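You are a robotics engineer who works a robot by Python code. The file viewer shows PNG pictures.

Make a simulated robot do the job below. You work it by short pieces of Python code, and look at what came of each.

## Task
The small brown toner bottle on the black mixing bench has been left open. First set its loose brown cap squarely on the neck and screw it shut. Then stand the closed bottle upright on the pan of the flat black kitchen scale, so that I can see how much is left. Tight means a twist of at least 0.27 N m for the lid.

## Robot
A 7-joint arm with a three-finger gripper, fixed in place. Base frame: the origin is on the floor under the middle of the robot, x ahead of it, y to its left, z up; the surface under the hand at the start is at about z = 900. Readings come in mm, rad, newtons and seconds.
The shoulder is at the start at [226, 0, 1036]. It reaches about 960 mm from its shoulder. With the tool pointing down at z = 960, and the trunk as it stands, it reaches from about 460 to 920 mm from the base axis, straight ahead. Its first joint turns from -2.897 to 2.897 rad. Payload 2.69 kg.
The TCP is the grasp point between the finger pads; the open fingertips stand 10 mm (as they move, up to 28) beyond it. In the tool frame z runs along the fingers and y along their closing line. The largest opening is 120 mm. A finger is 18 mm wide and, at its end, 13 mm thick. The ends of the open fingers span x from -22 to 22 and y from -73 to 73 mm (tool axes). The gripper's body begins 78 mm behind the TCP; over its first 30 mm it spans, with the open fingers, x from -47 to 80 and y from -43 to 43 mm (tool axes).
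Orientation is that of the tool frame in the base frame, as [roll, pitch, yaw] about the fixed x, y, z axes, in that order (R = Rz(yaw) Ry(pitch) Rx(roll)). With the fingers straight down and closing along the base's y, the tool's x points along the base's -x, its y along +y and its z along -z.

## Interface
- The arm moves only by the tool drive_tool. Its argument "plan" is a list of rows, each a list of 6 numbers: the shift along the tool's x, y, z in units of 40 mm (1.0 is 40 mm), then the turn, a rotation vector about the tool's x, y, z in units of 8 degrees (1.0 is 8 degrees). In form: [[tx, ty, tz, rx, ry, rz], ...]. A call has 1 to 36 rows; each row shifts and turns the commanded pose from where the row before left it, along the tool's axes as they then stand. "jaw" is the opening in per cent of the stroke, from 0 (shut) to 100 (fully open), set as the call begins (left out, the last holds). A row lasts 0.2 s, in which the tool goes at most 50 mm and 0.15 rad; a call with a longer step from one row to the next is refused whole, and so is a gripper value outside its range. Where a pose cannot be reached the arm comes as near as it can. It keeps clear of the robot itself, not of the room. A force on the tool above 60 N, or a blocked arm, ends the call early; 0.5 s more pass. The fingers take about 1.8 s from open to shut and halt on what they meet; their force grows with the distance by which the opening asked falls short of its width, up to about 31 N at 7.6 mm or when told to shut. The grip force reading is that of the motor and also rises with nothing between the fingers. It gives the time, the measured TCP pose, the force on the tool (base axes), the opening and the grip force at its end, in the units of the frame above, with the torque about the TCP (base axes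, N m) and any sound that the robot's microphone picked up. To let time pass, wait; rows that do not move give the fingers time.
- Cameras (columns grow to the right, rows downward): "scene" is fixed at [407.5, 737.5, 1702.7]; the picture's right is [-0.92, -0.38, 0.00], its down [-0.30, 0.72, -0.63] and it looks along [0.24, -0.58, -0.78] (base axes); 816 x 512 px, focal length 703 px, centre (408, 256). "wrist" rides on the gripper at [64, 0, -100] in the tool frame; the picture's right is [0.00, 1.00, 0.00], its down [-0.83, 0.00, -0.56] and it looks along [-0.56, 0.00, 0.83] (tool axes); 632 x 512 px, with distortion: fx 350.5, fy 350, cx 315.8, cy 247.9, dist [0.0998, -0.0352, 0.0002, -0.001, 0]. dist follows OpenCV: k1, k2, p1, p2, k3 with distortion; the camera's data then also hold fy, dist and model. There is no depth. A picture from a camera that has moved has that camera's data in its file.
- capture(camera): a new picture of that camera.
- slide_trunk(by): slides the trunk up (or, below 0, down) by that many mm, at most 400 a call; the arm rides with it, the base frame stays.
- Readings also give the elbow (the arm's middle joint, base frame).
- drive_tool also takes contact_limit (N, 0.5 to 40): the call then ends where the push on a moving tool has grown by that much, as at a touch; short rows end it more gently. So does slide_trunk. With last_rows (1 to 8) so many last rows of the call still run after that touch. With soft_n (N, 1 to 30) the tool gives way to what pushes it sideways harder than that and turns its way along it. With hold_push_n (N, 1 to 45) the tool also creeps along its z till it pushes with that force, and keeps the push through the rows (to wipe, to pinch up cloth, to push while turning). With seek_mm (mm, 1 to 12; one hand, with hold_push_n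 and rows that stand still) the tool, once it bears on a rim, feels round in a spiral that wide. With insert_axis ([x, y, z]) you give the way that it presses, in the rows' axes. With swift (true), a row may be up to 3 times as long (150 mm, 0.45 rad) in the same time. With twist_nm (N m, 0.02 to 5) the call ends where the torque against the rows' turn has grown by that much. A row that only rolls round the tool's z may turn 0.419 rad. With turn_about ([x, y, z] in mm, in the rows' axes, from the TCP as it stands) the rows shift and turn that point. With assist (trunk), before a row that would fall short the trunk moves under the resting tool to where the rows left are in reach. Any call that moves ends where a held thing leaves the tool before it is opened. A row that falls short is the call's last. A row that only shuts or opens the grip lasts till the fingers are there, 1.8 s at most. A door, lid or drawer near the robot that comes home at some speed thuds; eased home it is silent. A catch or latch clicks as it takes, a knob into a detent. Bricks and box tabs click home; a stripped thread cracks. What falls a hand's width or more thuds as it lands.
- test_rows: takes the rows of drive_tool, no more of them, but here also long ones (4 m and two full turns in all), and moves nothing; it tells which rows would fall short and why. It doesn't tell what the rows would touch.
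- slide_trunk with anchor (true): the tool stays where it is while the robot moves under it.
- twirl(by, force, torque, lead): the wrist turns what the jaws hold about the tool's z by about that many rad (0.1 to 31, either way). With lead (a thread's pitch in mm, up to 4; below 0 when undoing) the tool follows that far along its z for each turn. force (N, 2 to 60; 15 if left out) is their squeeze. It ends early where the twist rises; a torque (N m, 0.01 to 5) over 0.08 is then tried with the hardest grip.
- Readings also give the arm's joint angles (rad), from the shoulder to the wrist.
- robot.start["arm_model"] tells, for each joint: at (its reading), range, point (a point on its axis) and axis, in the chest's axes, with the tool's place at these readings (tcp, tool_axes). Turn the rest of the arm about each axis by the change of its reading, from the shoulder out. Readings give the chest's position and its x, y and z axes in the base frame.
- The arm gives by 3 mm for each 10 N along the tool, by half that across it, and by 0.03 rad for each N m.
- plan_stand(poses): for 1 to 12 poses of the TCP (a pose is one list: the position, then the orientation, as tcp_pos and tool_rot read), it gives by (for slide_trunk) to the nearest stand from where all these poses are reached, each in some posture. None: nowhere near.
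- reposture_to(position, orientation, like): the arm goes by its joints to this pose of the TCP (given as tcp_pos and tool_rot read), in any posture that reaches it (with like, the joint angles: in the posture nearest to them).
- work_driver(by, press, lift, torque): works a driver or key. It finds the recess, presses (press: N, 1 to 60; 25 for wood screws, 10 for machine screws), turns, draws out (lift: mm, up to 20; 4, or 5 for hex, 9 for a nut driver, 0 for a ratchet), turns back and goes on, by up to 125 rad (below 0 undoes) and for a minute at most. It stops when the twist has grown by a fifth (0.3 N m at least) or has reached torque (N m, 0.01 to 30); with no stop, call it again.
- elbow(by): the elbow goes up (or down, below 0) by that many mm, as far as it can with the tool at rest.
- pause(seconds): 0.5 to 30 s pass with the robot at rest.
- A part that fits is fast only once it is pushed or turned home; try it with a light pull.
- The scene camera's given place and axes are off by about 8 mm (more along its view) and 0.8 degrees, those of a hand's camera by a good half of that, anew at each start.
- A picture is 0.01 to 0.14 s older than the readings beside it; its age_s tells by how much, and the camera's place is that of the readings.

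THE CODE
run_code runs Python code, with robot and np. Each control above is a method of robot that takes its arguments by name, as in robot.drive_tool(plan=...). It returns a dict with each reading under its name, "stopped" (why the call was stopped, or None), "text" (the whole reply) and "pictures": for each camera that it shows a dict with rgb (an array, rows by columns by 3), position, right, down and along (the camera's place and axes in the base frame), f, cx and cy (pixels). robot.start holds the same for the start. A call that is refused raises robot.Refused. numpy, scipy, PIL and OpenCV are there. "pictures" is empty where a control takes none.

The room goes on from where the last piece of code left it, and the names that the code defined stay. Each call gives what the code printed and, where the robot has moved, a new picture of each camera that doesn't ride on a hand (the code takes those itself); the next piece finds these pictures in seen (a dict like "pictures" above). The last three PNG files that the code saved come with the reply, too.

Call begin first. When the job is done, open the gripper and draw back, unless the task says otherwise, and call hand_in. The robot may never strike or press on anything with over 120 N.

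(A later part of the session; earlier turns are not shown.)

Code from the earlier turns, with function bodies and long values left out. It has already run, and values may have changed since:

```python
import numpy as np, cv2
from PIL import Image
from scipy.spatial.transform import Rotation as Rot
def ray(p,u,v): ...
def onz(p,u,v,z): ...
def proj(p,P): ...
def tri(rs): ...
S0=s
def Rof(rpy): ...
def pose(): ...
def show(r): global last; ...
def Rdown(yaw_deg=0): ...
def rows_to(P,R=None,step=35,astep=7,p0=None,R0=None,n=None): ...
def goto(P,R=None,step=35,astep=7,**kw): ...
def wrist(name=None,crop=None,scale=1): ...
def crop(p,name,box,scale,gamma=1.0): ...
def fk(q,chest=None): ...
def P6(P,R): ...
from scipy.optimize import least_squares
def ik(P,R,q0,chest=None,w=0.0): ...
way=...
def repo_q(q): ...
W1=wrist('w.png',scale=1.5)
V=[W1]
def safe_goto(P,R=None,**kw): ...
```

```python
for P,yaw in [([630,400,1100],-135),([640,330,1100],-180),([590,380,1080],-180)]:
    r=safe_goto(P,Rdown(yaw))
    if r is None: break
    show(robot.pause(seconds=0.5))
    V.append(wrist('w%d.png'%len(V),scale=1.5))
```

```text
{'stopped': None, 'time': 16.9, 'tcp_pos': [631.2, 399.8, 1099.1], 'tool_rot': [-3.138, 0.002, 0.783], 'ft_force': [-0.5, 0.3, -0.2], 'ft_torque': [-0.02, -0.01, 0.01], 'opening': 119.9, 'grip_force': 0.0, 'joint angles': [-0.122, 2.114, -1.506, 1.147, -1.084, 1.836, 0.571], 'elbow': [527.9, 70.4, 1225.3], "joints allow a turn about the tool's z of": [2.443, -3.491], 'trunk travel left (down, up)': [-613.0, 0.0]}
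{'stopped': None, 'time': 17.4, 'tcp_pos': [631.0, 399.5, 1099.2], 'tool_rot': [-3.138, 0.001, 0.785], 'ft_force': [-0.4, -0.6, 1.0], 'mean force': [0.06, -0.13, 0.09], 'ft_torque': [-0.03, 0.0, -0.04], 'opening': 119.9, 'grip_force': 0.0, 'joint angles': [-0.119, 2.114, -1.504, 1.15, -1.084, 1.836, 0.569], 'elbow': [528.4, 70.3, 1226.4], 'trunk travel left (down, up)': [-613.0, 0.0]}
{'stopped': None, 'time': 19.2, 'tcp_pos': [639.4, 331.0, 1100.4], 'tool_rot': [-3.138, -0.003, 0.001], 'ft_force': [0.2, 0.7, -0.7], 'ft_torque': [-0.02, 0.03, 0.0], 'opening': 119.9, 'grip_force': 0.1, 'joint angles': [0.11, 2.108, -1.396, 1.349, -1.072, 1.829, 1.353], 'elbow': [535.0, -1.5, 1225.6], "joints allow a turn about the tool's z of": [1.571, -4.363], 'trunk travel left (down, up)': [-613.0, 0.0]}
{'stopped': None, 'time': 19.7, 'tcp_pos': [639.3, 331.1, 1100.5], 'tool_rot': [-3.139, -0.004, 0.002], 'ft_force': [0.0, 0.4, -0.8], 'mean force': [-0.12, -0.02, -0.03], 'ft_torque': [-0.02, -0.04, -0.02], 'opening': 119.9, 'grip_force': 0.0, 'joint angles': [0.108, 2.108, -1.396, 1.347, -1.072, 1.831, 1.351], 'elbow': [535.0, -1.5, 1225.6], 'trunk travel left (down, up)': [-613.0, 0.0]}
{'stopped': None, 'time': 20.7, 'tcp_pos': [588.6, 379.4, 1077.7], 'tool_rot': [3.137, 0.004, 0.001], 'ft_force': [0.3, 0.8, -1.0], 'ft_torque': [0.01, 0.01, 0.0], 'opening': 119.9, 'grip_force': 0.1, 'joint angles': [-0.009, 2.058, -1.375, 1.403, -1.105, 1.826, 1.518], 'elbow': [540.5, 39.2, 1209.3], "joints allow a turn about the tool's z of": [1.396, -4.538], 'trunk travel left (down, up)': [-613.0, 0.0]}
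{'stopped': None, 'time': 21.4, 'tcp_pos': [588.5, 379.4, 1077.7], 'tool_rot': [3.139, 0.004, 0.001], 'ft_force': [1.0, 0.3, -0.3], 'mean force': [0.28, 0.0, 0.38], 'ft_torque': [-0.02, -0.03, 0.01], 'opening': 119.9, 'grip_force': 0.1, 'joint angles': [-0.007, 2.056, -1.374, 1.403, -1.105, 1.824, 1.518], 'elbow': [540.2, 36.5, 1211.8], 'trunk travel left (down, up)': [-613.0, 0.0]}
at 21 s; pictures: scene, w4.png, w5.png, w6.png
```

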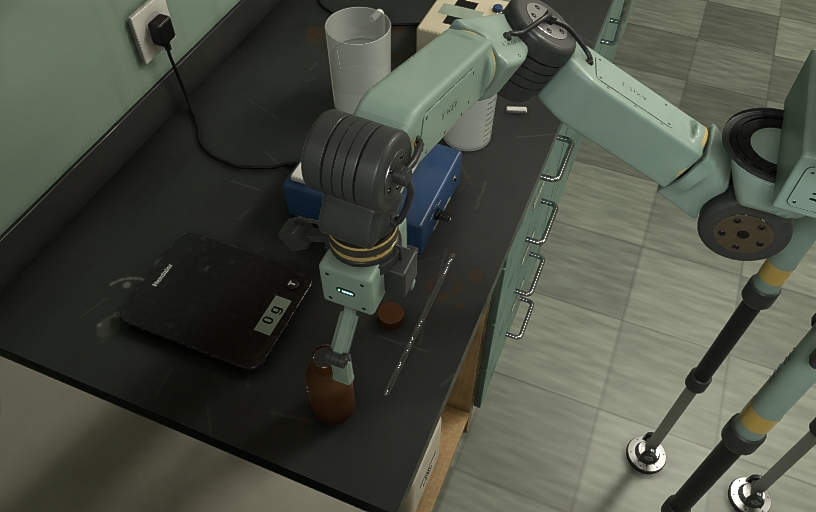

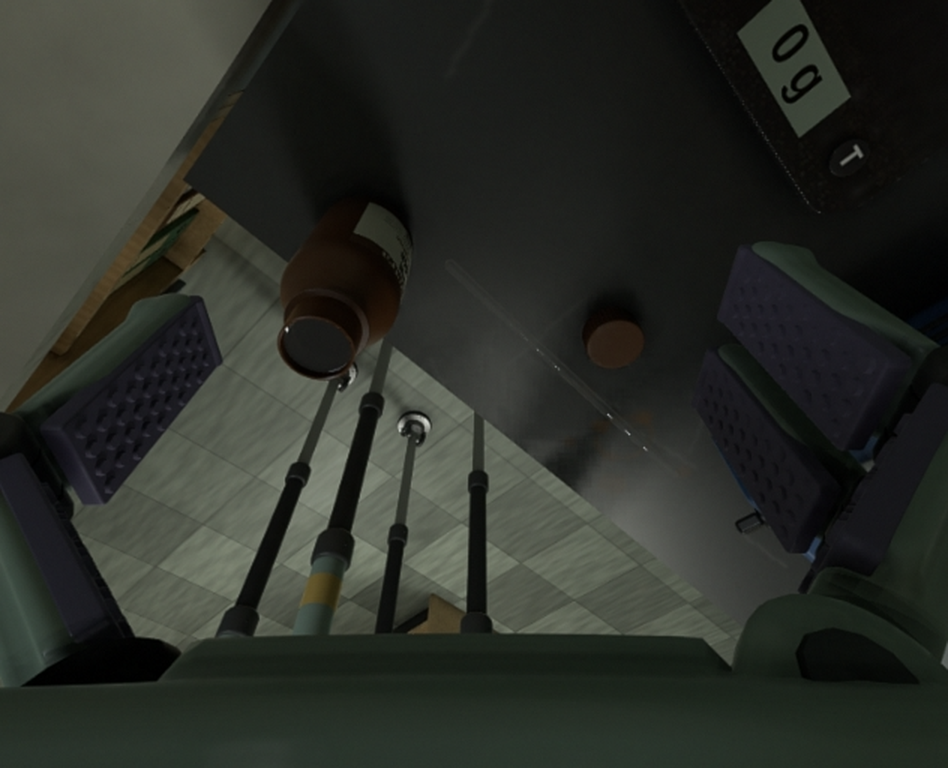

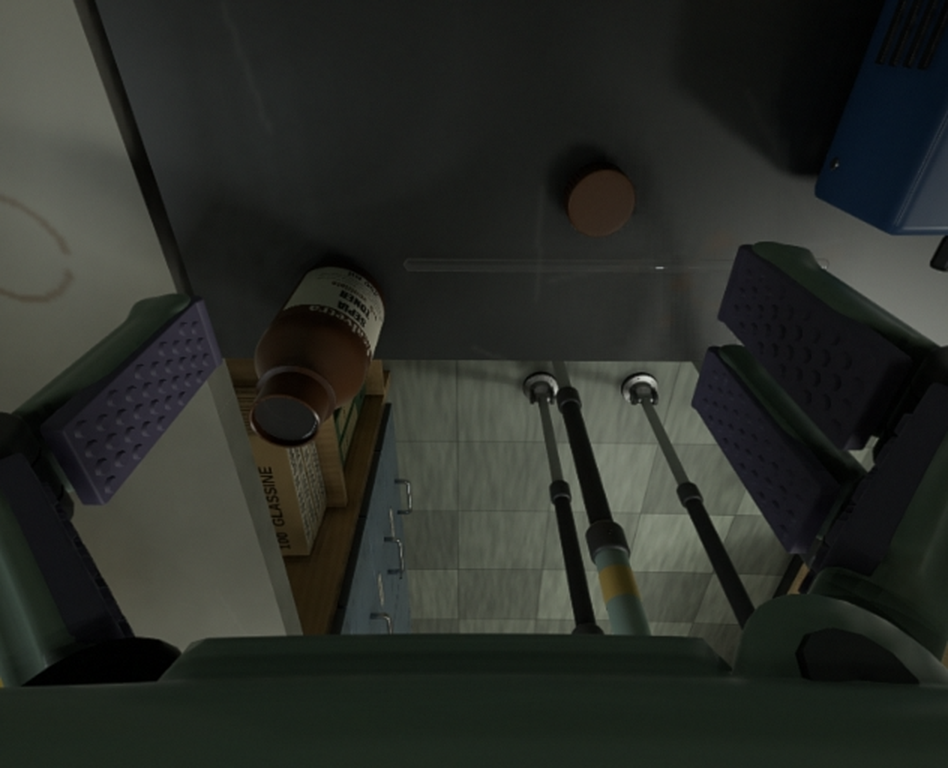

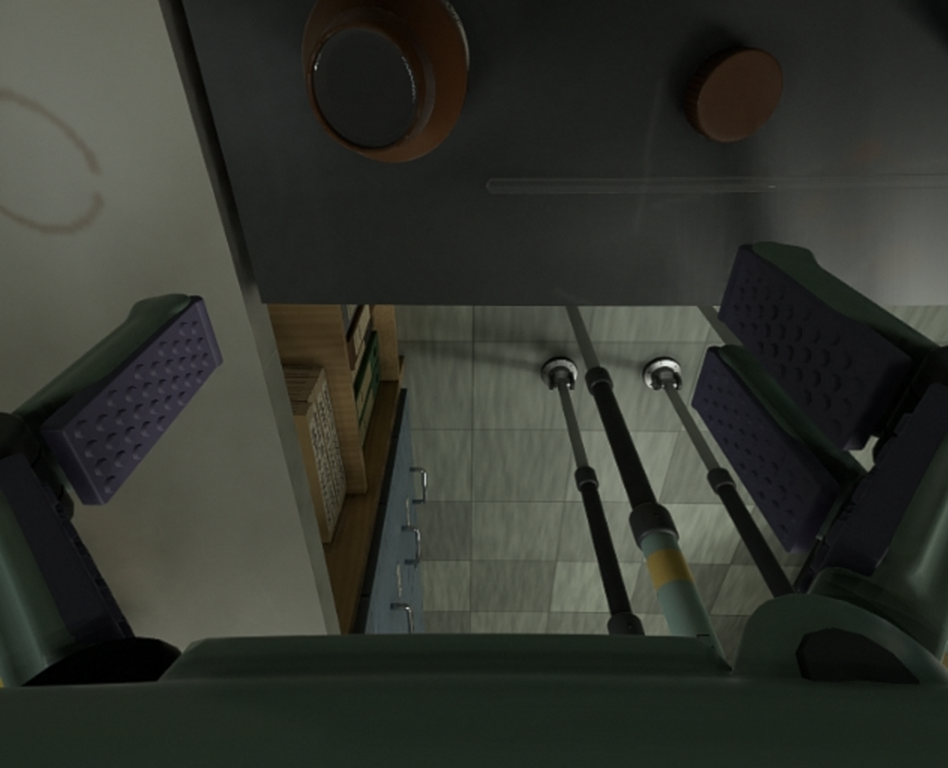

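```python
sc=seen['scene']
print('scene new base',onz(sc,331,405,900),'old',onz(S0,391,432,900))
neck={0:(815,68),1:(676,252),3:(335,130),4:(317,347),5:(285,420),6:(364,88)}
capc={0:(435,181),1:(352,289),2:(406,291),3:(499,353),4:(615,343),5:(601,202),6:(738,95)}
print('neck old',tri([ray(V[i],neck[i][0]/1.5,neck[i][1]/1.5) for i in (0,1,3,4,5)]))
print('cap',tri([ray(V[i],capc[i][0]/1.5,capc[i][1]/1.5) for i in capc]))
print('neck new',tri([ray(V[6],neck[6][0]/1.5,neck[6][1]/1.5),ray(sc,325,357)]))
show(robot.pause(seconds=2))
W=wrist('w.png',scale=1.5)
s2=robot.capture(camera='scene')['pictures']['scene']
crop(s2,'s.png',(250,260,470,460),4,0.7)
```

```text
scene new base [652.55 397.48 900.  ] old [568.8  401.94 900.  ]
neck old (array([ 553.49,  411.85, 1014.04]), [np.float64(2.1826584091956227), np.float64(2.4442964144498966), np.float64(1.8816196278494077), np.float64(1.306510671422275), np.float64(2.35313689888409)])
cap (array([618.9 , 258.34, 904.43]), [np.float64(1.8032775777063983), np.float64(2.5358433213991747), np.float64(1.8815541274351426), np.float64(2.2966084251372427), np.float64(1.3991481983765075), np.float64(3.0522565802764348), np.float64(1.7100671562642835)])
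neck new (array([ 639.8 ,  406.22, 1039.  ]), [np.float64(2.2473118262851086), np.float64(2.2473118262851246)])
{'stopped': None, 'time': 23.4, 'tcp_pos': [588.5, 379.4, 1077.7], 'tool_rot': [3.139, 0.004, 0.001], 'ft_force': [0.0, -0.1, 0.2], 'mean force': [-0.19, 0.22, -0.13], 'ft_torque': [0.01, 0.03, 0.02], 'opening': 119.9, 'grip_force': 0.0, 'joint angles': [-0.007, 2.056, -1.374, 1.403, -1.105, 1.824, 1.518], 'elbow': [540.2, 36.5, 1211.8], 'trunk travel left (down, up)': [-613.0, 0.0]}
at 23 s; pictures: scene, w.png, s.png
```

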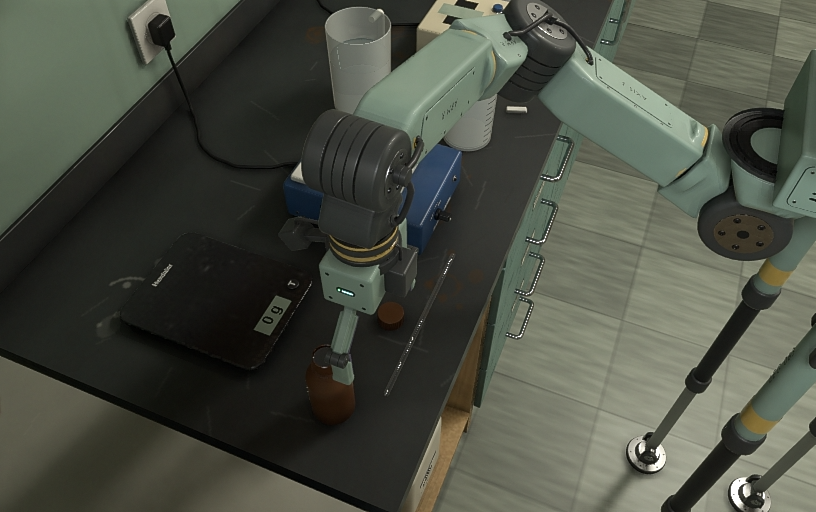

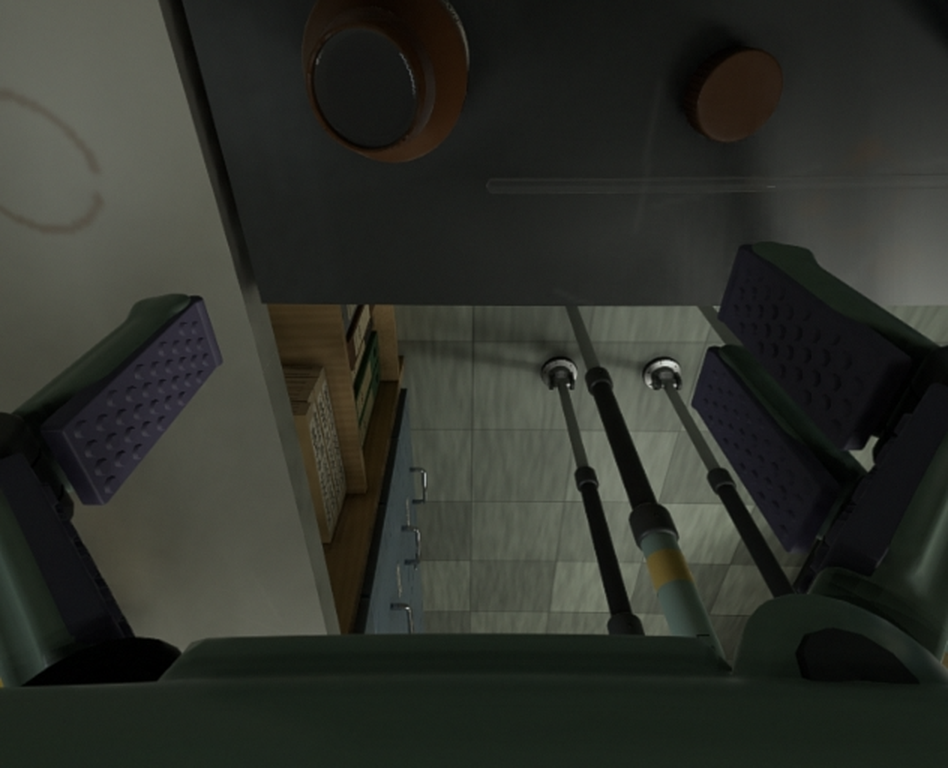

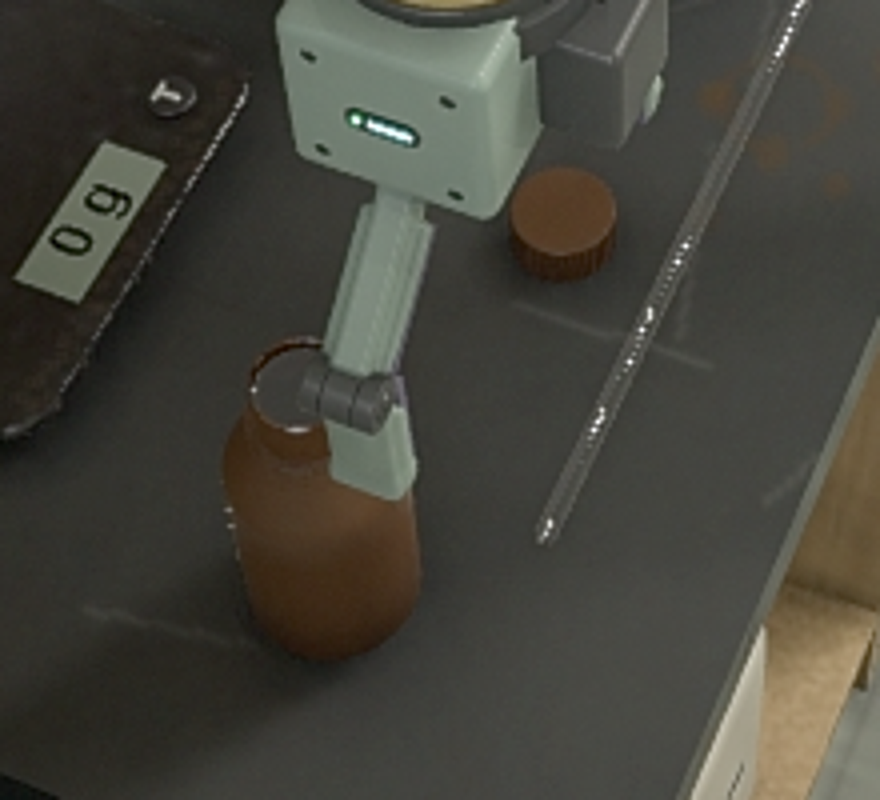

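```python
for P,yaw in [([680,370,1100],-180),([660,420,1095],-120),([630,420,1095],-70),([610,360,1095],0),([640,340,1095],45)]:
    r=safe_goto(P,Rdown(yaw))
    if r is None: break
    last=robot.pause(seconds=0.5)
    V.append(wrist())
ims=[v['rgb'] for v in V[7:]]
while len(ims)<6: ims.append(np.zeros_like(ims[0]))
Image.fromarray(np.vstack([np.hstack(ims[:3]),np.hstack(ims[3:6])])).save('m.png')
```

```text
{'stopped': None, 'time': 24.5, 'tcp_pos': [681.0, 370.9, 1101.8], 'tool_rot': [-3.141, 0.004, -0.003], 'ft_force': [-0.5, 0.4, -0.8], 'ft_torque': [-0.02, -0.02, 0.03], 'opening': 119.9, 'grip_force': 0.1, 'joint angles': [-0.098, 2.054, -1.449, 1.033, -1.194, 1.908, 1.227], 'elbow': [540.2, 64.4, 1209.4], "joints allow a turn about the tool's z of": [1.745, -4.189], 'trunk travel left (down, up)': [-613.0, 0.0]}
{'stopped': None, 'time': 27.2, 'tcp_pos': [660.8, 419.7, 1096.1], 'tool_rot': [3.138, -0.002, 1.052], 'ft_force': [-0.5, 0.4, 0.1], 'ft_torque': [0.02, 0.03, 0.03], 'opening': 119.9, 'grip_force': 0.0, 'joint angles': [-0.239, 2.005, -1.414, 0.956, -1.29, 1.937, 0.23], 'elbow': [530.9, 107.1, 1192.4], "joints allow a turn about the tool's z of": [2.793, -3.142], 'trunk travel left (down, up)': [-613.0, 0.0]}
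{'stopped': None, 'time': 29.6, 'tcp_pos': [630.4, 419.8, 1093.3], 'tool_rot': [-3.135, 0.001, 1.92], 'ft_force': [-0.6, -0.1, 0.9], 'ft_torque': [-0.06, 0.03, 0.0], 'opening': 119.9, 'grip_force': 0.0, 'joint angles': [-0.209, 1.974, -1.332, 1.084, -1.299, 1.96, -0.524], 'elbow': [540.2, 104.5, 1184.8], "joints allow a turn about the tool's z of": [3.491, -2.443], 'trunk travel left (down, up)': [-613.0, 0.0]}
{'stopped': None, 'time': 32.8, 'tcp_pos': [609.6, 359.8, 1094.3], 'tool_rot': [3.14, 0.005, -3.137], 'ft_force': [-0.3, -0.3, -0.3], 'ft_torque': [0.03, 0.07, 0.0], 'opening': 119.9, 'grip_force': 0.0, 'joint angles': [0.003, 1.958, -1.232, 1.382, -1.232, 1.95, -1.635], 'elbow': [553.6, 32.7, 1184.4], "joints allow a turn about the tool's z of": [4.712, -1.396], 'trunk travel left (down, up)': [-613.0, 0.0]}
{'stopped': None, 'time': 35.1, 'tcp_pos': [639.9, 340.5, 1096.6], 'tool_rot': [-3.14, -0.001, -2.362], 'ft_force': [-0.1, 0.2, -0.5], 'ft_torque': [-0.02, -0.01, 0.02], 'opening': 119.9, 'grip_force': 0.0, 'joint angles': [0.031, 1.946, -1.225, 1.321, -1.264, 1.979, -2.503], 'elbow': [555.5, 23.7, 1179.2], "joints allow a turn about the tool's z of": [5.585, -0.524], 'trunk travel left (down, up)': [-613.0, 0.0]}
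at 36 s; pictures: scene, m.png
```

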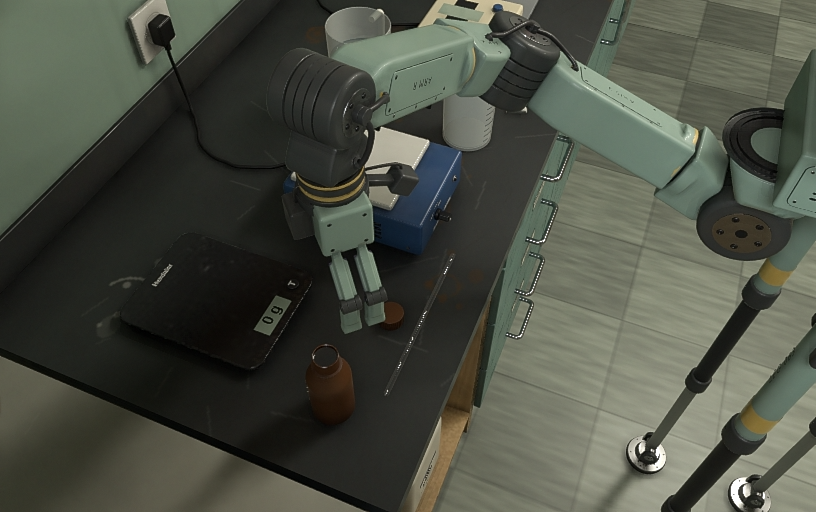

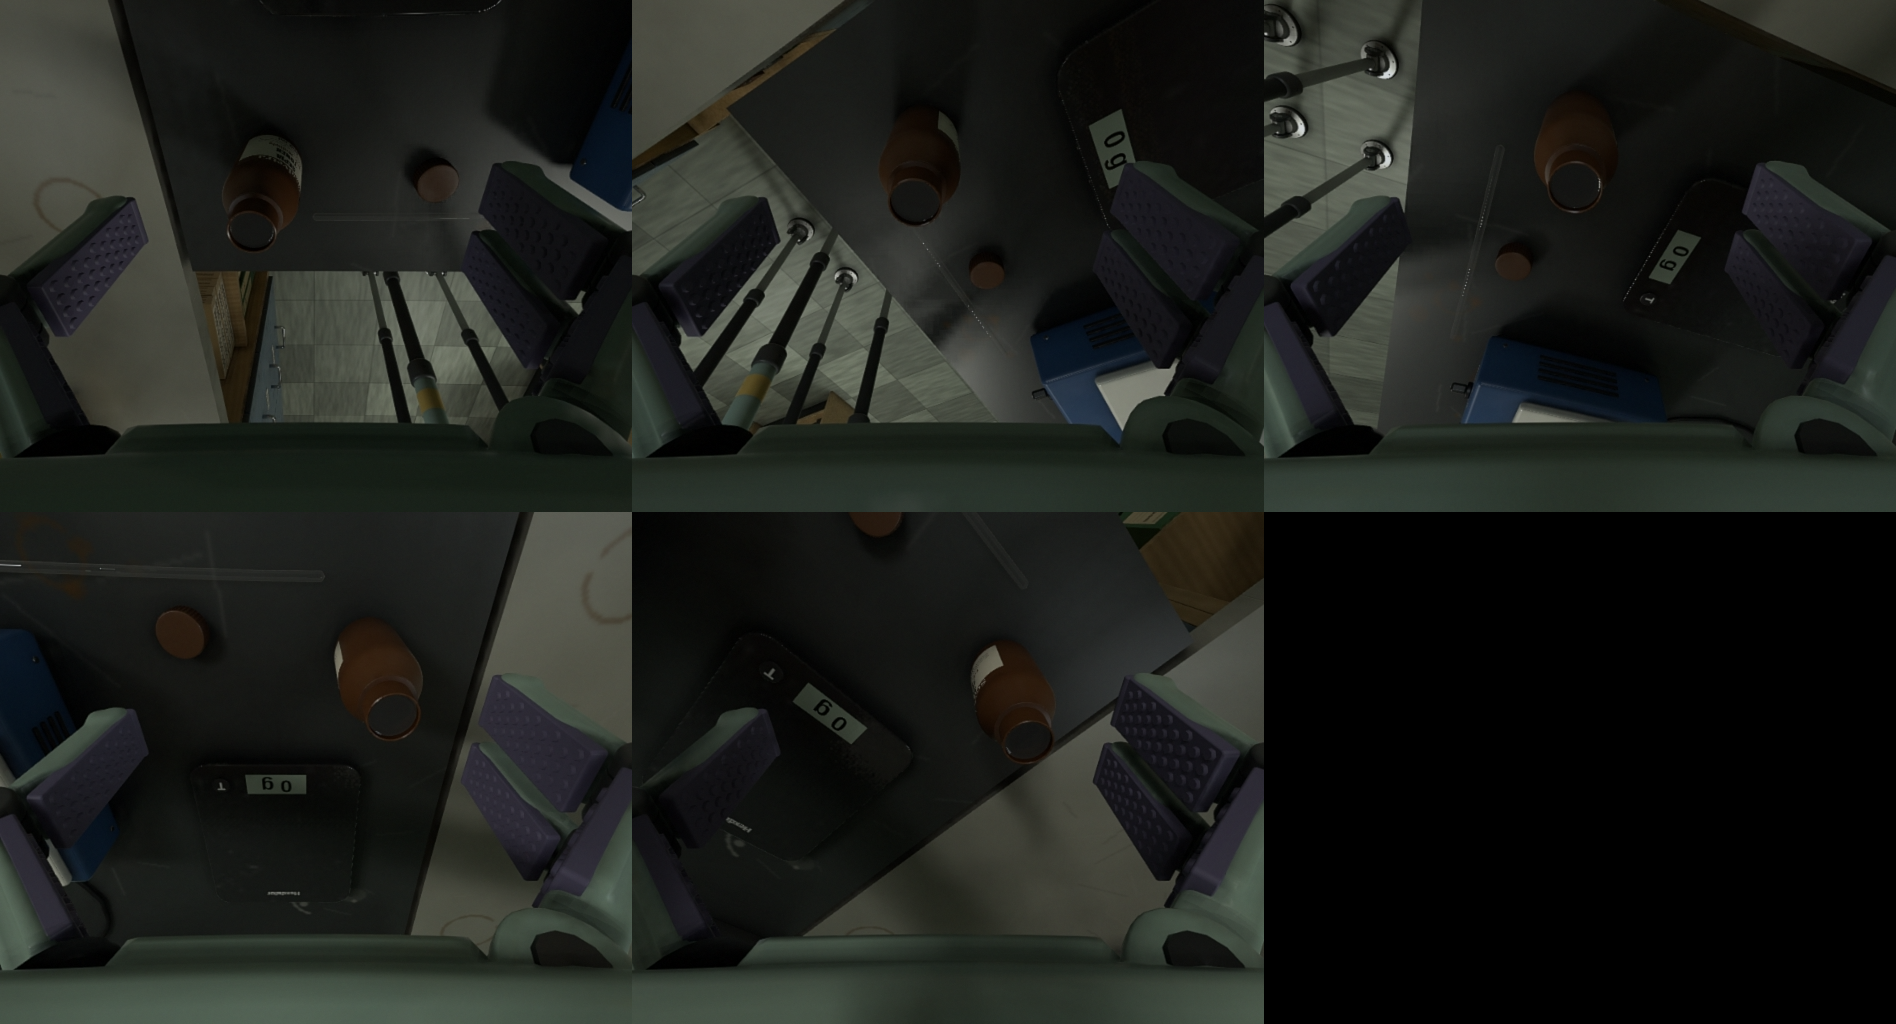

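```python
from scipy.ndimage import map_coordinates, gaussian_filter
neck2={6:(364/1.5,88/1.5),7:(252,228),8:(914-632,201),9:(1573-1264,185),10:(393,715-512),11:(1027-632,740-512)}
neck1={i:(neck[i][0]/1.5,neck[i][1]/1.5) for i in (0,1,3,4,5)}
cap1={i:(capc[i][0]/1.5,capc[i][1]/1.5) for i in capc}
cap1.update({7:(437,182),8:(987-632,275),9:(1513-1264,265),10:(180,634-512)})
def tile(items,name,half=45,sc=4,draw=None,cols=5):
    ims=[]
    for k,(p,c) in enumerate(items):
        x0,y0=int(c[0])-half,int(c[1])-half
        im=cv2.copyMakeBorder(p['rgb'],100,100,100,100,cv2.BORDER_CONSTANT)[y0+100:y0+100+2*half,x0+100:x0+100+2*half]
        im=(255*np.clip(im/160.,0,1)**0.7).astype(np.uint8)
        im=np.ascontiguousarray(cv2.resize(im,None,fx=sc,fy=sc,interpolation=cv2.INTER_CUBIC))
        if draw:
            for pts,col in draw[k]:
                for u,v in pts: cv2.circle(im,(int(round((u-x0+0.5)*sc-0.5)),int(round((v-y0+0.5)*sc-0.5))),1,col,-1)
        ims.append(im)
    while len(ims)%cols: ims.append(np.zeros_like(ims[0]))
    Image.fromarray(np.vstack([np.hstack(ims[i:i+cols]) for i in range(0,len(ims),cols)])).save(name)
tile([(V[i],c) for i,c in list(neck1.items())+list(neck2.items())],'a.png',cols=4)
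tile([(V[i],c) for i,c in cap1.items()],'b.png',cols=4)
```

```text
at 36 s; pictures: a.png, b.png
```

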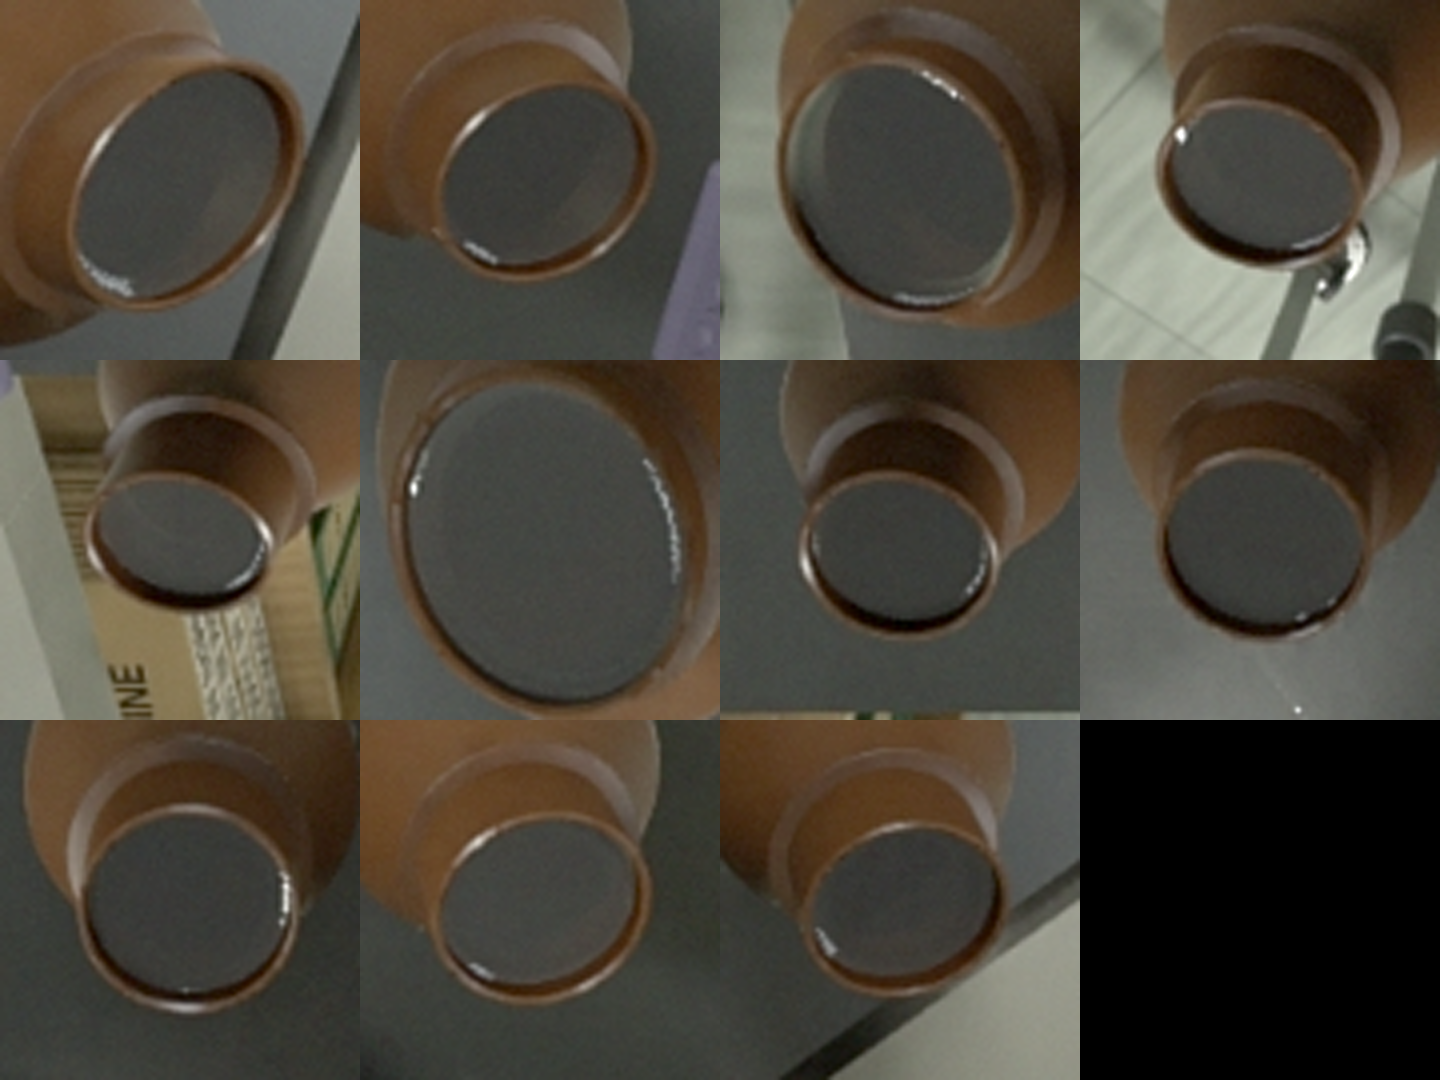

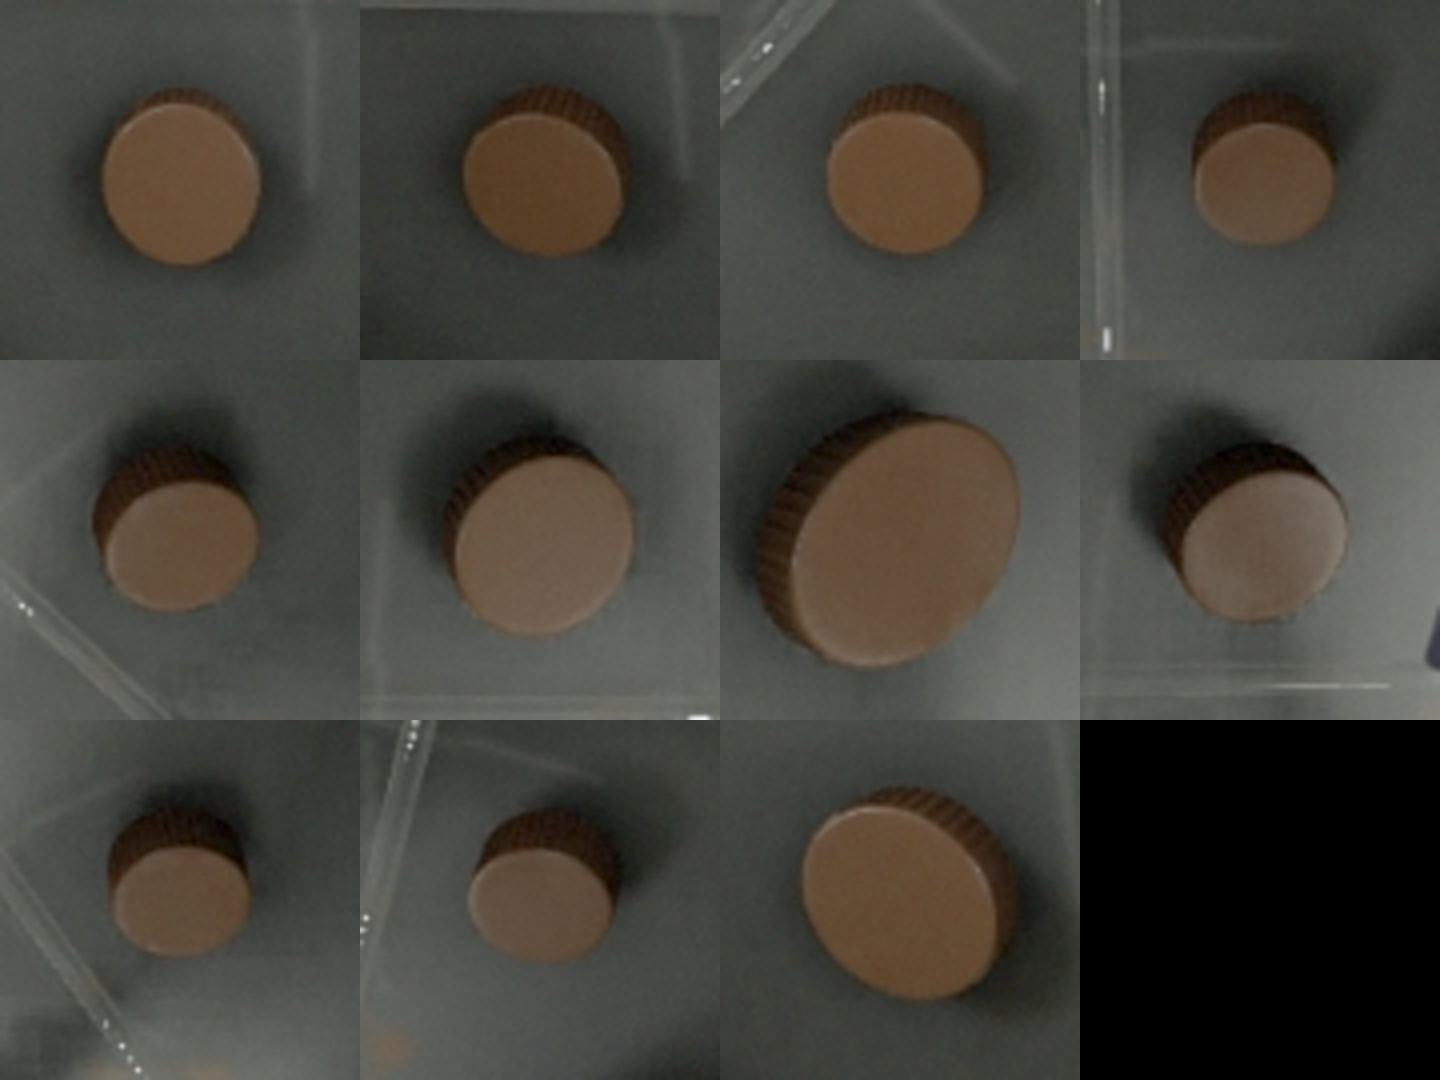

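```python
def corr(p,h):
    q=dict(p);B=np.stack([p['right'],p['down'],p['along']],1)
    u,_,vt=np.linalg.svd(B);B=u@vt
    B2=B@Rot.from_rotvec(h[3:6]).as_matrix()
    q['position']=np.array(p['position'])+B@h[:3]
    q['right'],q['down'],q['along']=B2.T
    return q
TH=np.linspace(0,2*np.pi,48,endpoint=False)
def circ(c,r,th=TH): return np.array(c)+r*np.stack([np.cos(th),np.sin(th),0*th],1)
def edges(p,uv,kind,w=4):
    im=p['rgb'].astype(float)
    ch=gaussian_filter(im[...,0]+1.0*(im[...,0]-im[...,1]),0.6)
    t=np.roll(uv,-1,0)-np.roll(uv,1,0);n=np.stack([t[:,1],-t[:,0]],1);n/=np.linalg.norm(n,axis=1)[:,None]
    if np.mean(np.sum(n*(uv-uv.mean(0)),1))<0:n=-n
    s=np.arange(-w,w+.01,0.1);out=[]
    for a,b in zip(uv,n):
        pts=a+s[:,None]*b
        v=map_coordinates(ch,[pts[:,1],pts[:,0]],order=3,mode='nearest',prefilter=False)
        g=-np.gradient(v) if kind=='edge' else v
        out.append(pts[np.argmax(g)])
    return np.array(out)
def res_circle(p,pts,c,r):
    K=np.array([[p['f'],0,p['cx']],[0,p['fy'],p['cy']],[0,0,1]])
    xy=cv2.undistortPoints(pts.reshape(-1,1,2).astype(float),K,np.array(p['dist']))[:,0]
    d=p['along']+xy[:,:1]*p['right']+xy[:,1:]*p['down']
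    t=(c[2]-p['position'][2])/d[:,2]
    P=p['position']+d*t[:,None]
    return (np.linalg.norm(P[:,:2]-c[:2],axis=1)-r)*p['f']/t
# stage 1: centres
def f1(x):
    h=x[:6];o=[]
    for k,D in enumerate((cap1,neck1,neck2)):
        for i,c in D.items(): o+=list(proj(corr(V[i],h),x[6+3*k:9+3*k])[0]-c)
    return np.r_[o,h[:3]/4,h[3:]/0.008]
x=least_squares(f1,np.r_[np.zeros(6),619,258,910,553,412,1015,640,408,1015]).x
print(x[:3],np.degrees(x[3:6]),x[6:].reshape(3,3),np.std(f1(x)))
x=np.r_[x,18.5,15.5]
for it,w in enumerate((4,2.5,2)):
    obs=[]
    for k,D in enumerate((cap1,neck1,neck2)):
        for i in D:
            uv=proj(corr(V[i],x[:6]),circ(x[6+3*k:9+3*k],x[15+(k>0)]))
            obs.append((k,i,edges(V[i],uv,'edge' if k==0 else 'ridge',w)))
    def f2(x):
        h=x[:6];o=[]
        for k,i,pts in obs: o+=list(res_circle(corr(V[i],h),pts,x[6+3*k:9+3*k],x[15+(k>0)]))
        return np.r_[o,h[:3]/4*3,h[3:]/0.008*3]
    sol=least_squares(f2,x,loss='soft_l1',f_scale=0.5);x=sol.x
    print(x[:3],np.degrees(x[3:6]),x[6:15].reshape(3,3).tolist(),x[15:],np.median(abs(f2(x))))
HE=x[:6].copy();X=x.copy()
dr=[[(pts,(0,255,0)),(proj(corr(V[i],HE),circ(x[6+3*k:9+3*k],x[15+(k>0)])),(255,0,0))] for k,i,pts in obs]
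tile([(V[i],(cap1,neck1,neck2)[k][i]) for k,i,_ in obs],'a.png',cols=6,sc=3,draw=dr)
```

```text
[2.64 0.58 0.18] [-0.15  0.03  0.02] [[ 619.71  259.84  910.75]
 [ 554.9   411.15 1016.66]
 [ 634.38  406.37 1015.51]] 0.6886666857792492
[ 1.71  0.34 -0.48] [-0.2   0.24  0.02] [[619.611913115414, 260.108036607273, 912.8337160236858], [554.1255671323141, 410.7822457475688, 1018.3341422976011], [633.9429544344761, 406.0562780483502, 1018.1377180613223]] [17.54 14.84] 0.51893646626692
[ 1.75 -0.04 -1.08] [-0.3   0.24  0.01] [[619.6575021580252, 260.03717387895057, 913.0751883025636], [554.0022532687022, 410.9441511522689, 1018.3614792722202], [633.913743058831, 406.1713918851309, 1018.2071424486097]] [17.56 14.76] 0.48660809709511754
[ 1.86 -0.08 -1.11] [-0.31  0.22  0.02] [[619.6255876572211, 260.0287336534007, 913.1004871340069], [554.0376667231984, 410.96525779248134, 1018.3700662120629], [633.9390546976227, 406.2074876863655, 1018.2176239173417]] [17.56 14.75] 0.4744591382186832
at 36 s; pictures: a.png
```

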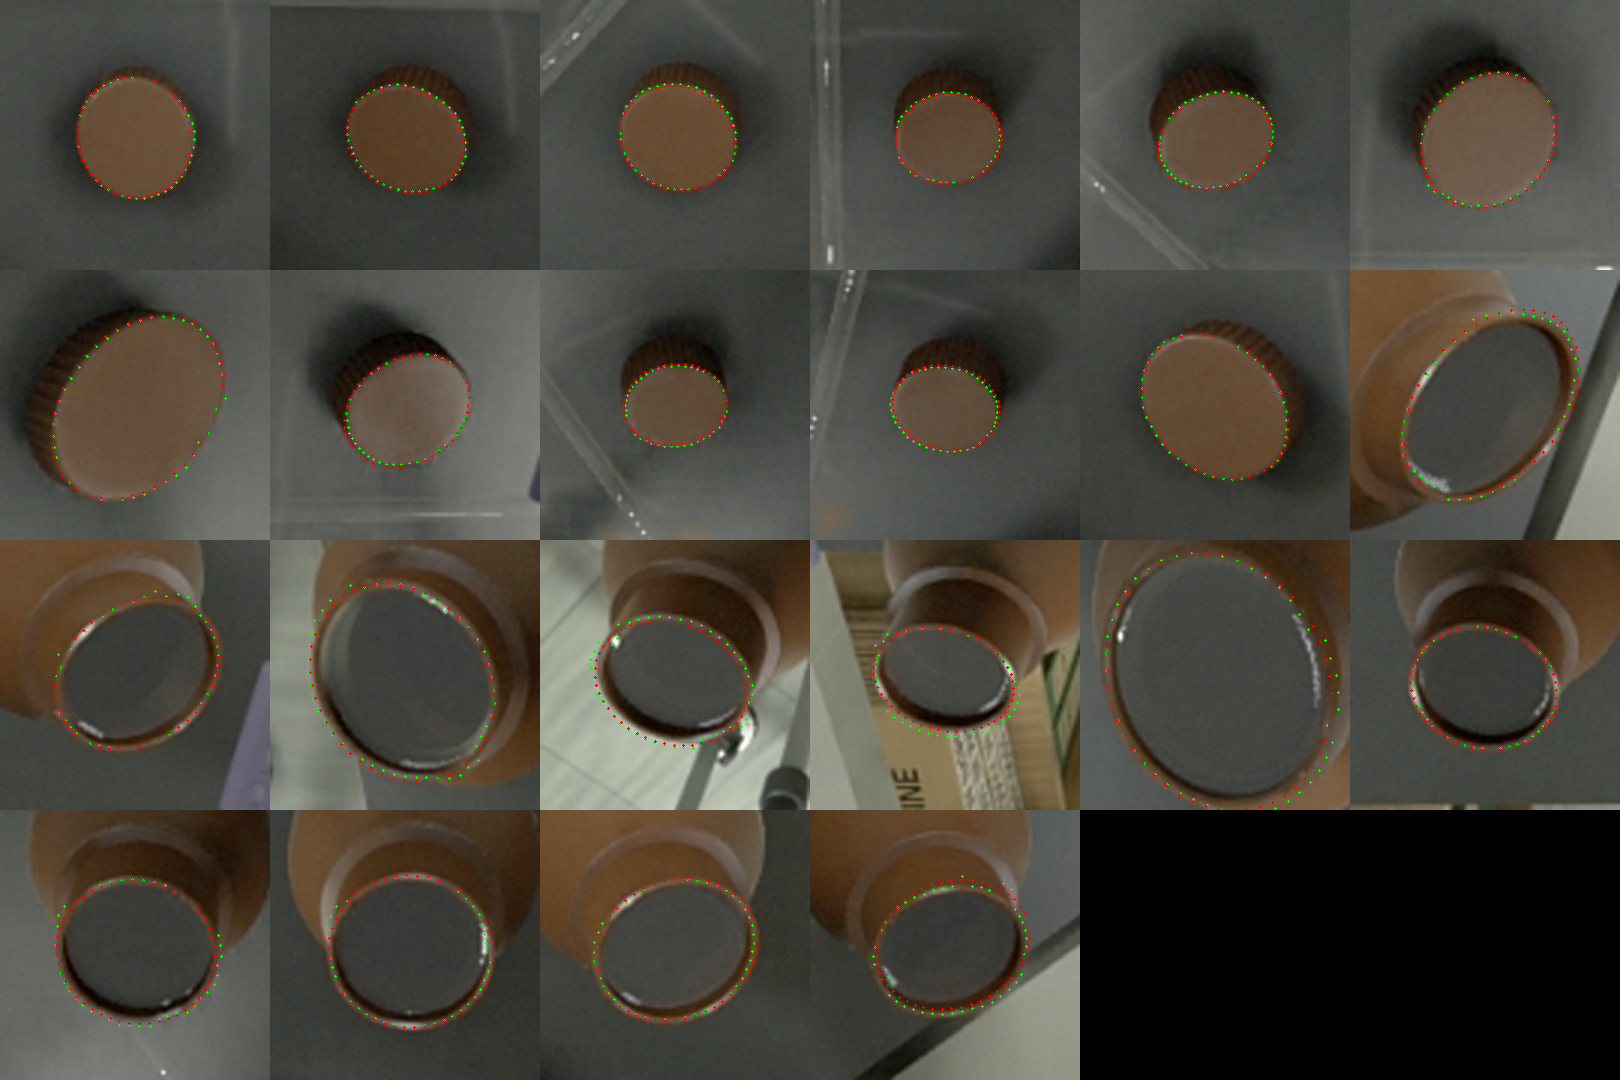

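```python
CAP=X[6:9].copy();NECK=X[12:15].copy()
r=safe_goto([CAP[0],CAP[1],1090],Rdown(0),jaw=42)
r=robot.elbow(by=40);show(r)
r=safe_goto([CAP[0],CAP[1],990],Rdown(0),step=25)
show(robot.pause(seconds=0.5))
W=wrist()
def overlay(p,name,items,scale=1.5,box=None,gamma=0.7):
    im=(255*np.clip(p['rgb']/200.,0,1)**gamma).astype(np.uint8)
    if box is None: box=(0,0,im.shape[1],im.shape[0])
    im=im[box[1]:box[3],box[0]:box[2]]
    im=np.ascontiguousarray(cv2.resize(im,None,fx=scale,fy=scale,interpolation=cv2.INTER_CUBIC))
    q=corr(p,HE) if 'dist' in p else p
    for P,col in items:
        for u,v in proj(q,P): cv2.circle(im,(int(round((u-box[0]+.5)*scale-.5)),int(round((v-box[1]+.5)*scale-.5))),1,col,-1)
    Image.fromarray(im).save(name)
overlay(W,'w.png',[(circ(CAP,17.56),(0,255,0)),(circ(CAP-[0,0,17],17.8),(255,0,0))],scale=2)
```

```text
{'stopped': None, 'time': 37.4, 'tcp_pos': [619.2, 259.0, 1089.3], 'tool_rot': [-3.141, 0.001, -3.138], 'ft_force': [0.1, -0.1, 0.5], 'ft_torque': [0.02, 0.0, 0.03], 'opening': 49.8, 'grip_force': 0.0, 'joint angles': [0.312, 1.981, -1.187, 1.6, -1.124, 1.908, -1.7], 'elbow': [544.1, -67.9, 1190.7], "joints allow a turn about the tool's z of": [4.712, -1.222], 'trunk travel left (down, up)': [-613.0, 0.0]}
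{'stopped': None, 'time': 38.1, 'tcp_pos': [618.9, 259.4, 1089.3], 'tool_rot': [-3.139, 0.001, -3.136], 'ft_force': [0.0, -0.6, 0.8], 'ft_torque': [0.0, 0.0, -0.07], 'opening': 49.8, 'grip_force': 0.0, 'joint angles': [0.363, 2.119, -1.309, 1.599, -1.002, 1.78, -1.777], 'elbow': [522.3, -73.8, 1231.9], 'trunk travel left (down, up)': [-613.0, 0.0]}
{'stopped': None, 'time': 39.4, 'tcp_pos': [620.1, 260.0, 990.9], 'tool_rot': [-3.139, -0.001, 3.14], 'ft_force': [0.3, -0.1, -0.3], 'ft_torque': [0.03, 0.0, 0.01], 'opening': 49.8, 'grip_force': 0.1, 'joint angles': [0.379, 1.96, -1.384, 1.773, -1.15, 1.665, -1.688], 'elbow': [544.7, -92.0, 1177.0], "joints allow a turn about the tool's z of": [4.712, -1.396], 'trunk travel left (down, up)': [-613.0, 0.0]}
{'stopped': None, 'time': 39.9, 'tcp_pos': [619.5, 261.5, 990.9], 'tool_rot': [-3.139, -0.001, 3.14], 'ft_force': [0.0, 0.3, -0.5], 'mean force': [-0.28, 0.24, -0.17], 'ft_torque': [0.04, -0.02, 0.0], 'opening': 49.8, 'grip_force': 0.0, 'joint angles': [0.377, 1.96, -1.384, 1.773, -1.148, 1.665, -1.688], 'elbow': [545.7, -88.3, 1178.9], 'trunk travel left (down, up)': [-613.0, 0.0]}
at 40 s; pictures: scene, w.png
```

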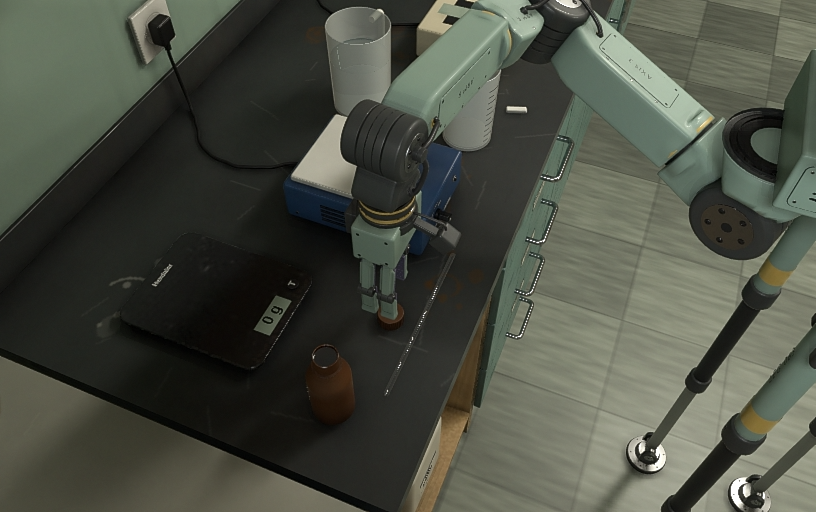

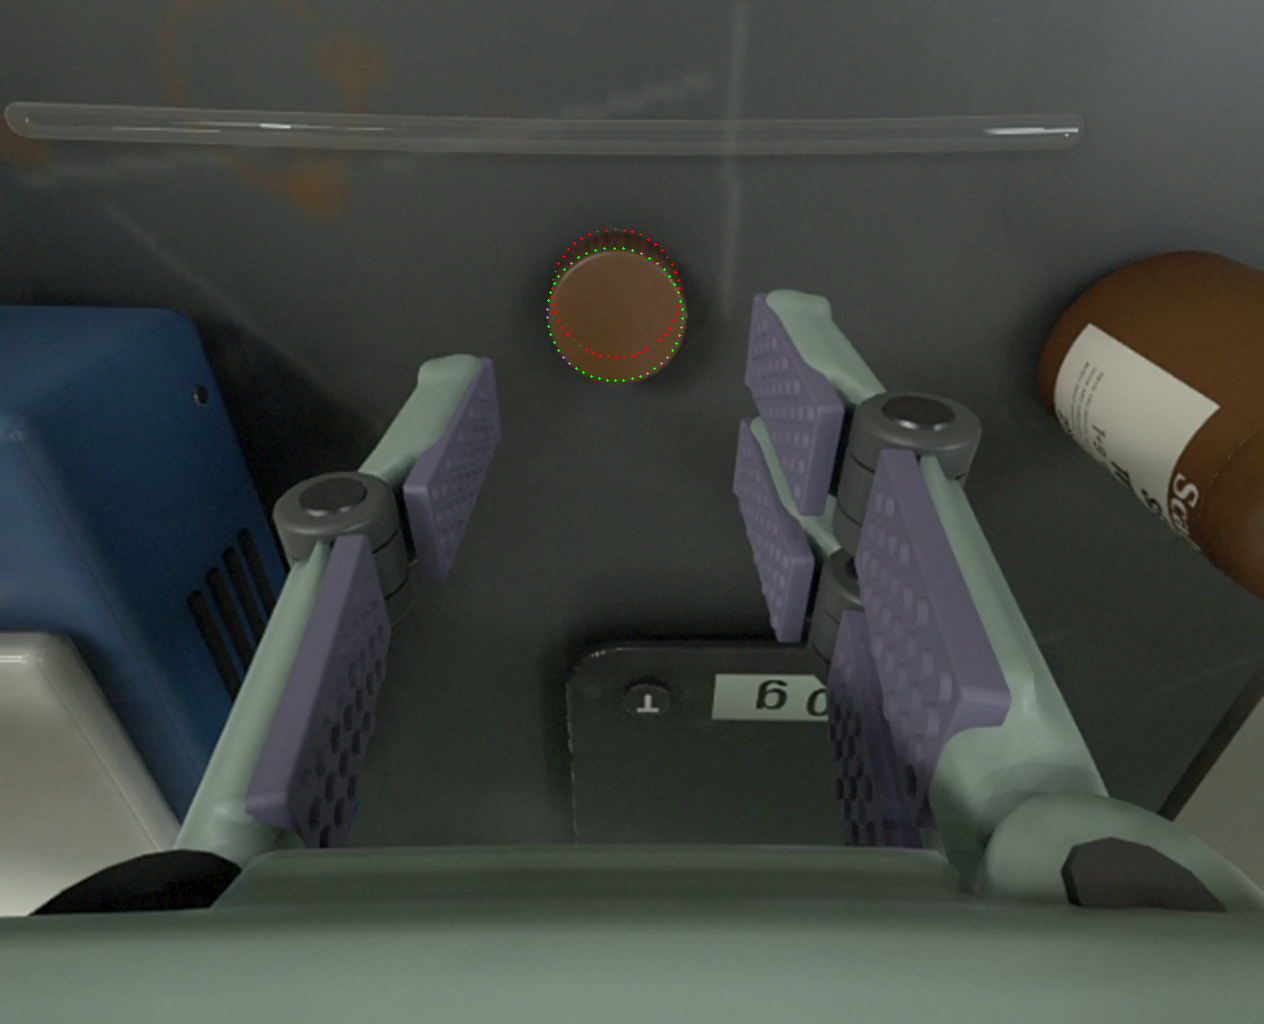

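```python
r=safe_goto([CAP[0],CAP[1],945],Rdown(0),step=15)
r=robot.elbow(by=30);show(r)
W=wrist()
overlay(W,'w.png',[(circ(CAP,17.56),(0,255,0)),(circ(CAP-[0,0,17],17.8),(255,0,0))],scale=2)
r=safe_goto([CAP[0],CAP[1],915],Rdown(0),step=1.2,contact_limit=3)
show(robot.pause(seconds=0.6))
Wt=wrist()
overlay(Wt,'w2.png',[(circ(CAP,17.56),(0,255,0)),(circ(CAP-[0,0,17],17.8),(255,0,0))],scale=2)
```

```text
{'stopped': None, 'time': 41.1, 'tcp_pos': [618.5, 258.5, 944.2], 'tool_rot': [3.134, 0.003, 3.139], 'ft_force': [0.0, -0.4, -0.1], 'ft_torque': [0.05, 0.0, 0.01], 'opening': 49.8, 'grip_force': 0.0, 'joint angles': [0.394, 1.902, -1.442, 1.847, -1.22, 1.592, -1.662], 'elbow': [552.7, -97.9, 1157.2], "joints allow a turn about the tool's z of": [4.712, -1.396], 'trunk travel left (down, up)': [-613.0, 0.0]}
{'stopped': None, 'time': 41.7, 'tcp_pos': [618.4, 259.0, 944.4], 'tool_rot': [3.138, 0.003, -3.141], 'ft_force': [-0.7, 0.2, 0.1], 'ft_torque': [-0.06, -0.05, -0.01], 'opening': 49.8, 'grip_force': 0.0, 'joint angles': [0.4, 1.997, -1.513, 1.843, -1.147, 1.506, -1.696], 'elbow': [539.1, -96.1, 1185.4], 'trunk travel left (down, up)': [-613.0, 0.0]}
{'stopped': "stopped in row 16: the force on the tool changed by as much as was asked; the commanded pose now lies on the row's line, as far along as the tool got", 'time': 45.4, 'tcp_pos': [621.2, 258.5, 927.5], 'tool_rot': [3.138, 0.002, -3.141], 'ft_force': [-0.1, -0.6, 0.2], 'ft_torque': [-0.03, -0.02, 0.04], 'opening': 49.8, 'grip_force': 0.0, 'joint angles': [0.391, 1.88, -1.468, 1.857, -1.246, 1.574, -1.656], 'elbow': [555.4, -100.1, 1149.8], "joints allow a turn about the tool's z of": [4.712, -1.396], 'trunk travel left (down, up)': [-613.0, 0.0], 'stopped in row 16': "the force on the tool changed by as much as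 was asked; the commanded pose now lies on the row's line, as far along as the tool got"}
{'stopped': None, 'time': 46.0, 'tcp_pos': [621.2, 258.5, 927.5], 'tool_rot': [3.138, 0.002, -3.141], 'ft_force': [-0.1, -0.5, 0.5], 'mean force': [-0.7, -0.28, 0.51], 'ft_torque': [-0.01, -0.01, 0.01], 'opening': 49.8, 'grip_force': 0.0, 'joint angles': [0.391, 1.88, -1.468, 1.857, -1.246, 1.574, -1.656], 'elbow': [555.4, -100.1, 1149.8], 'trunk travel left (down, up)': [-613.0, 0.0]}
at 46 s; pictures: scene, w.png, w2.png
```

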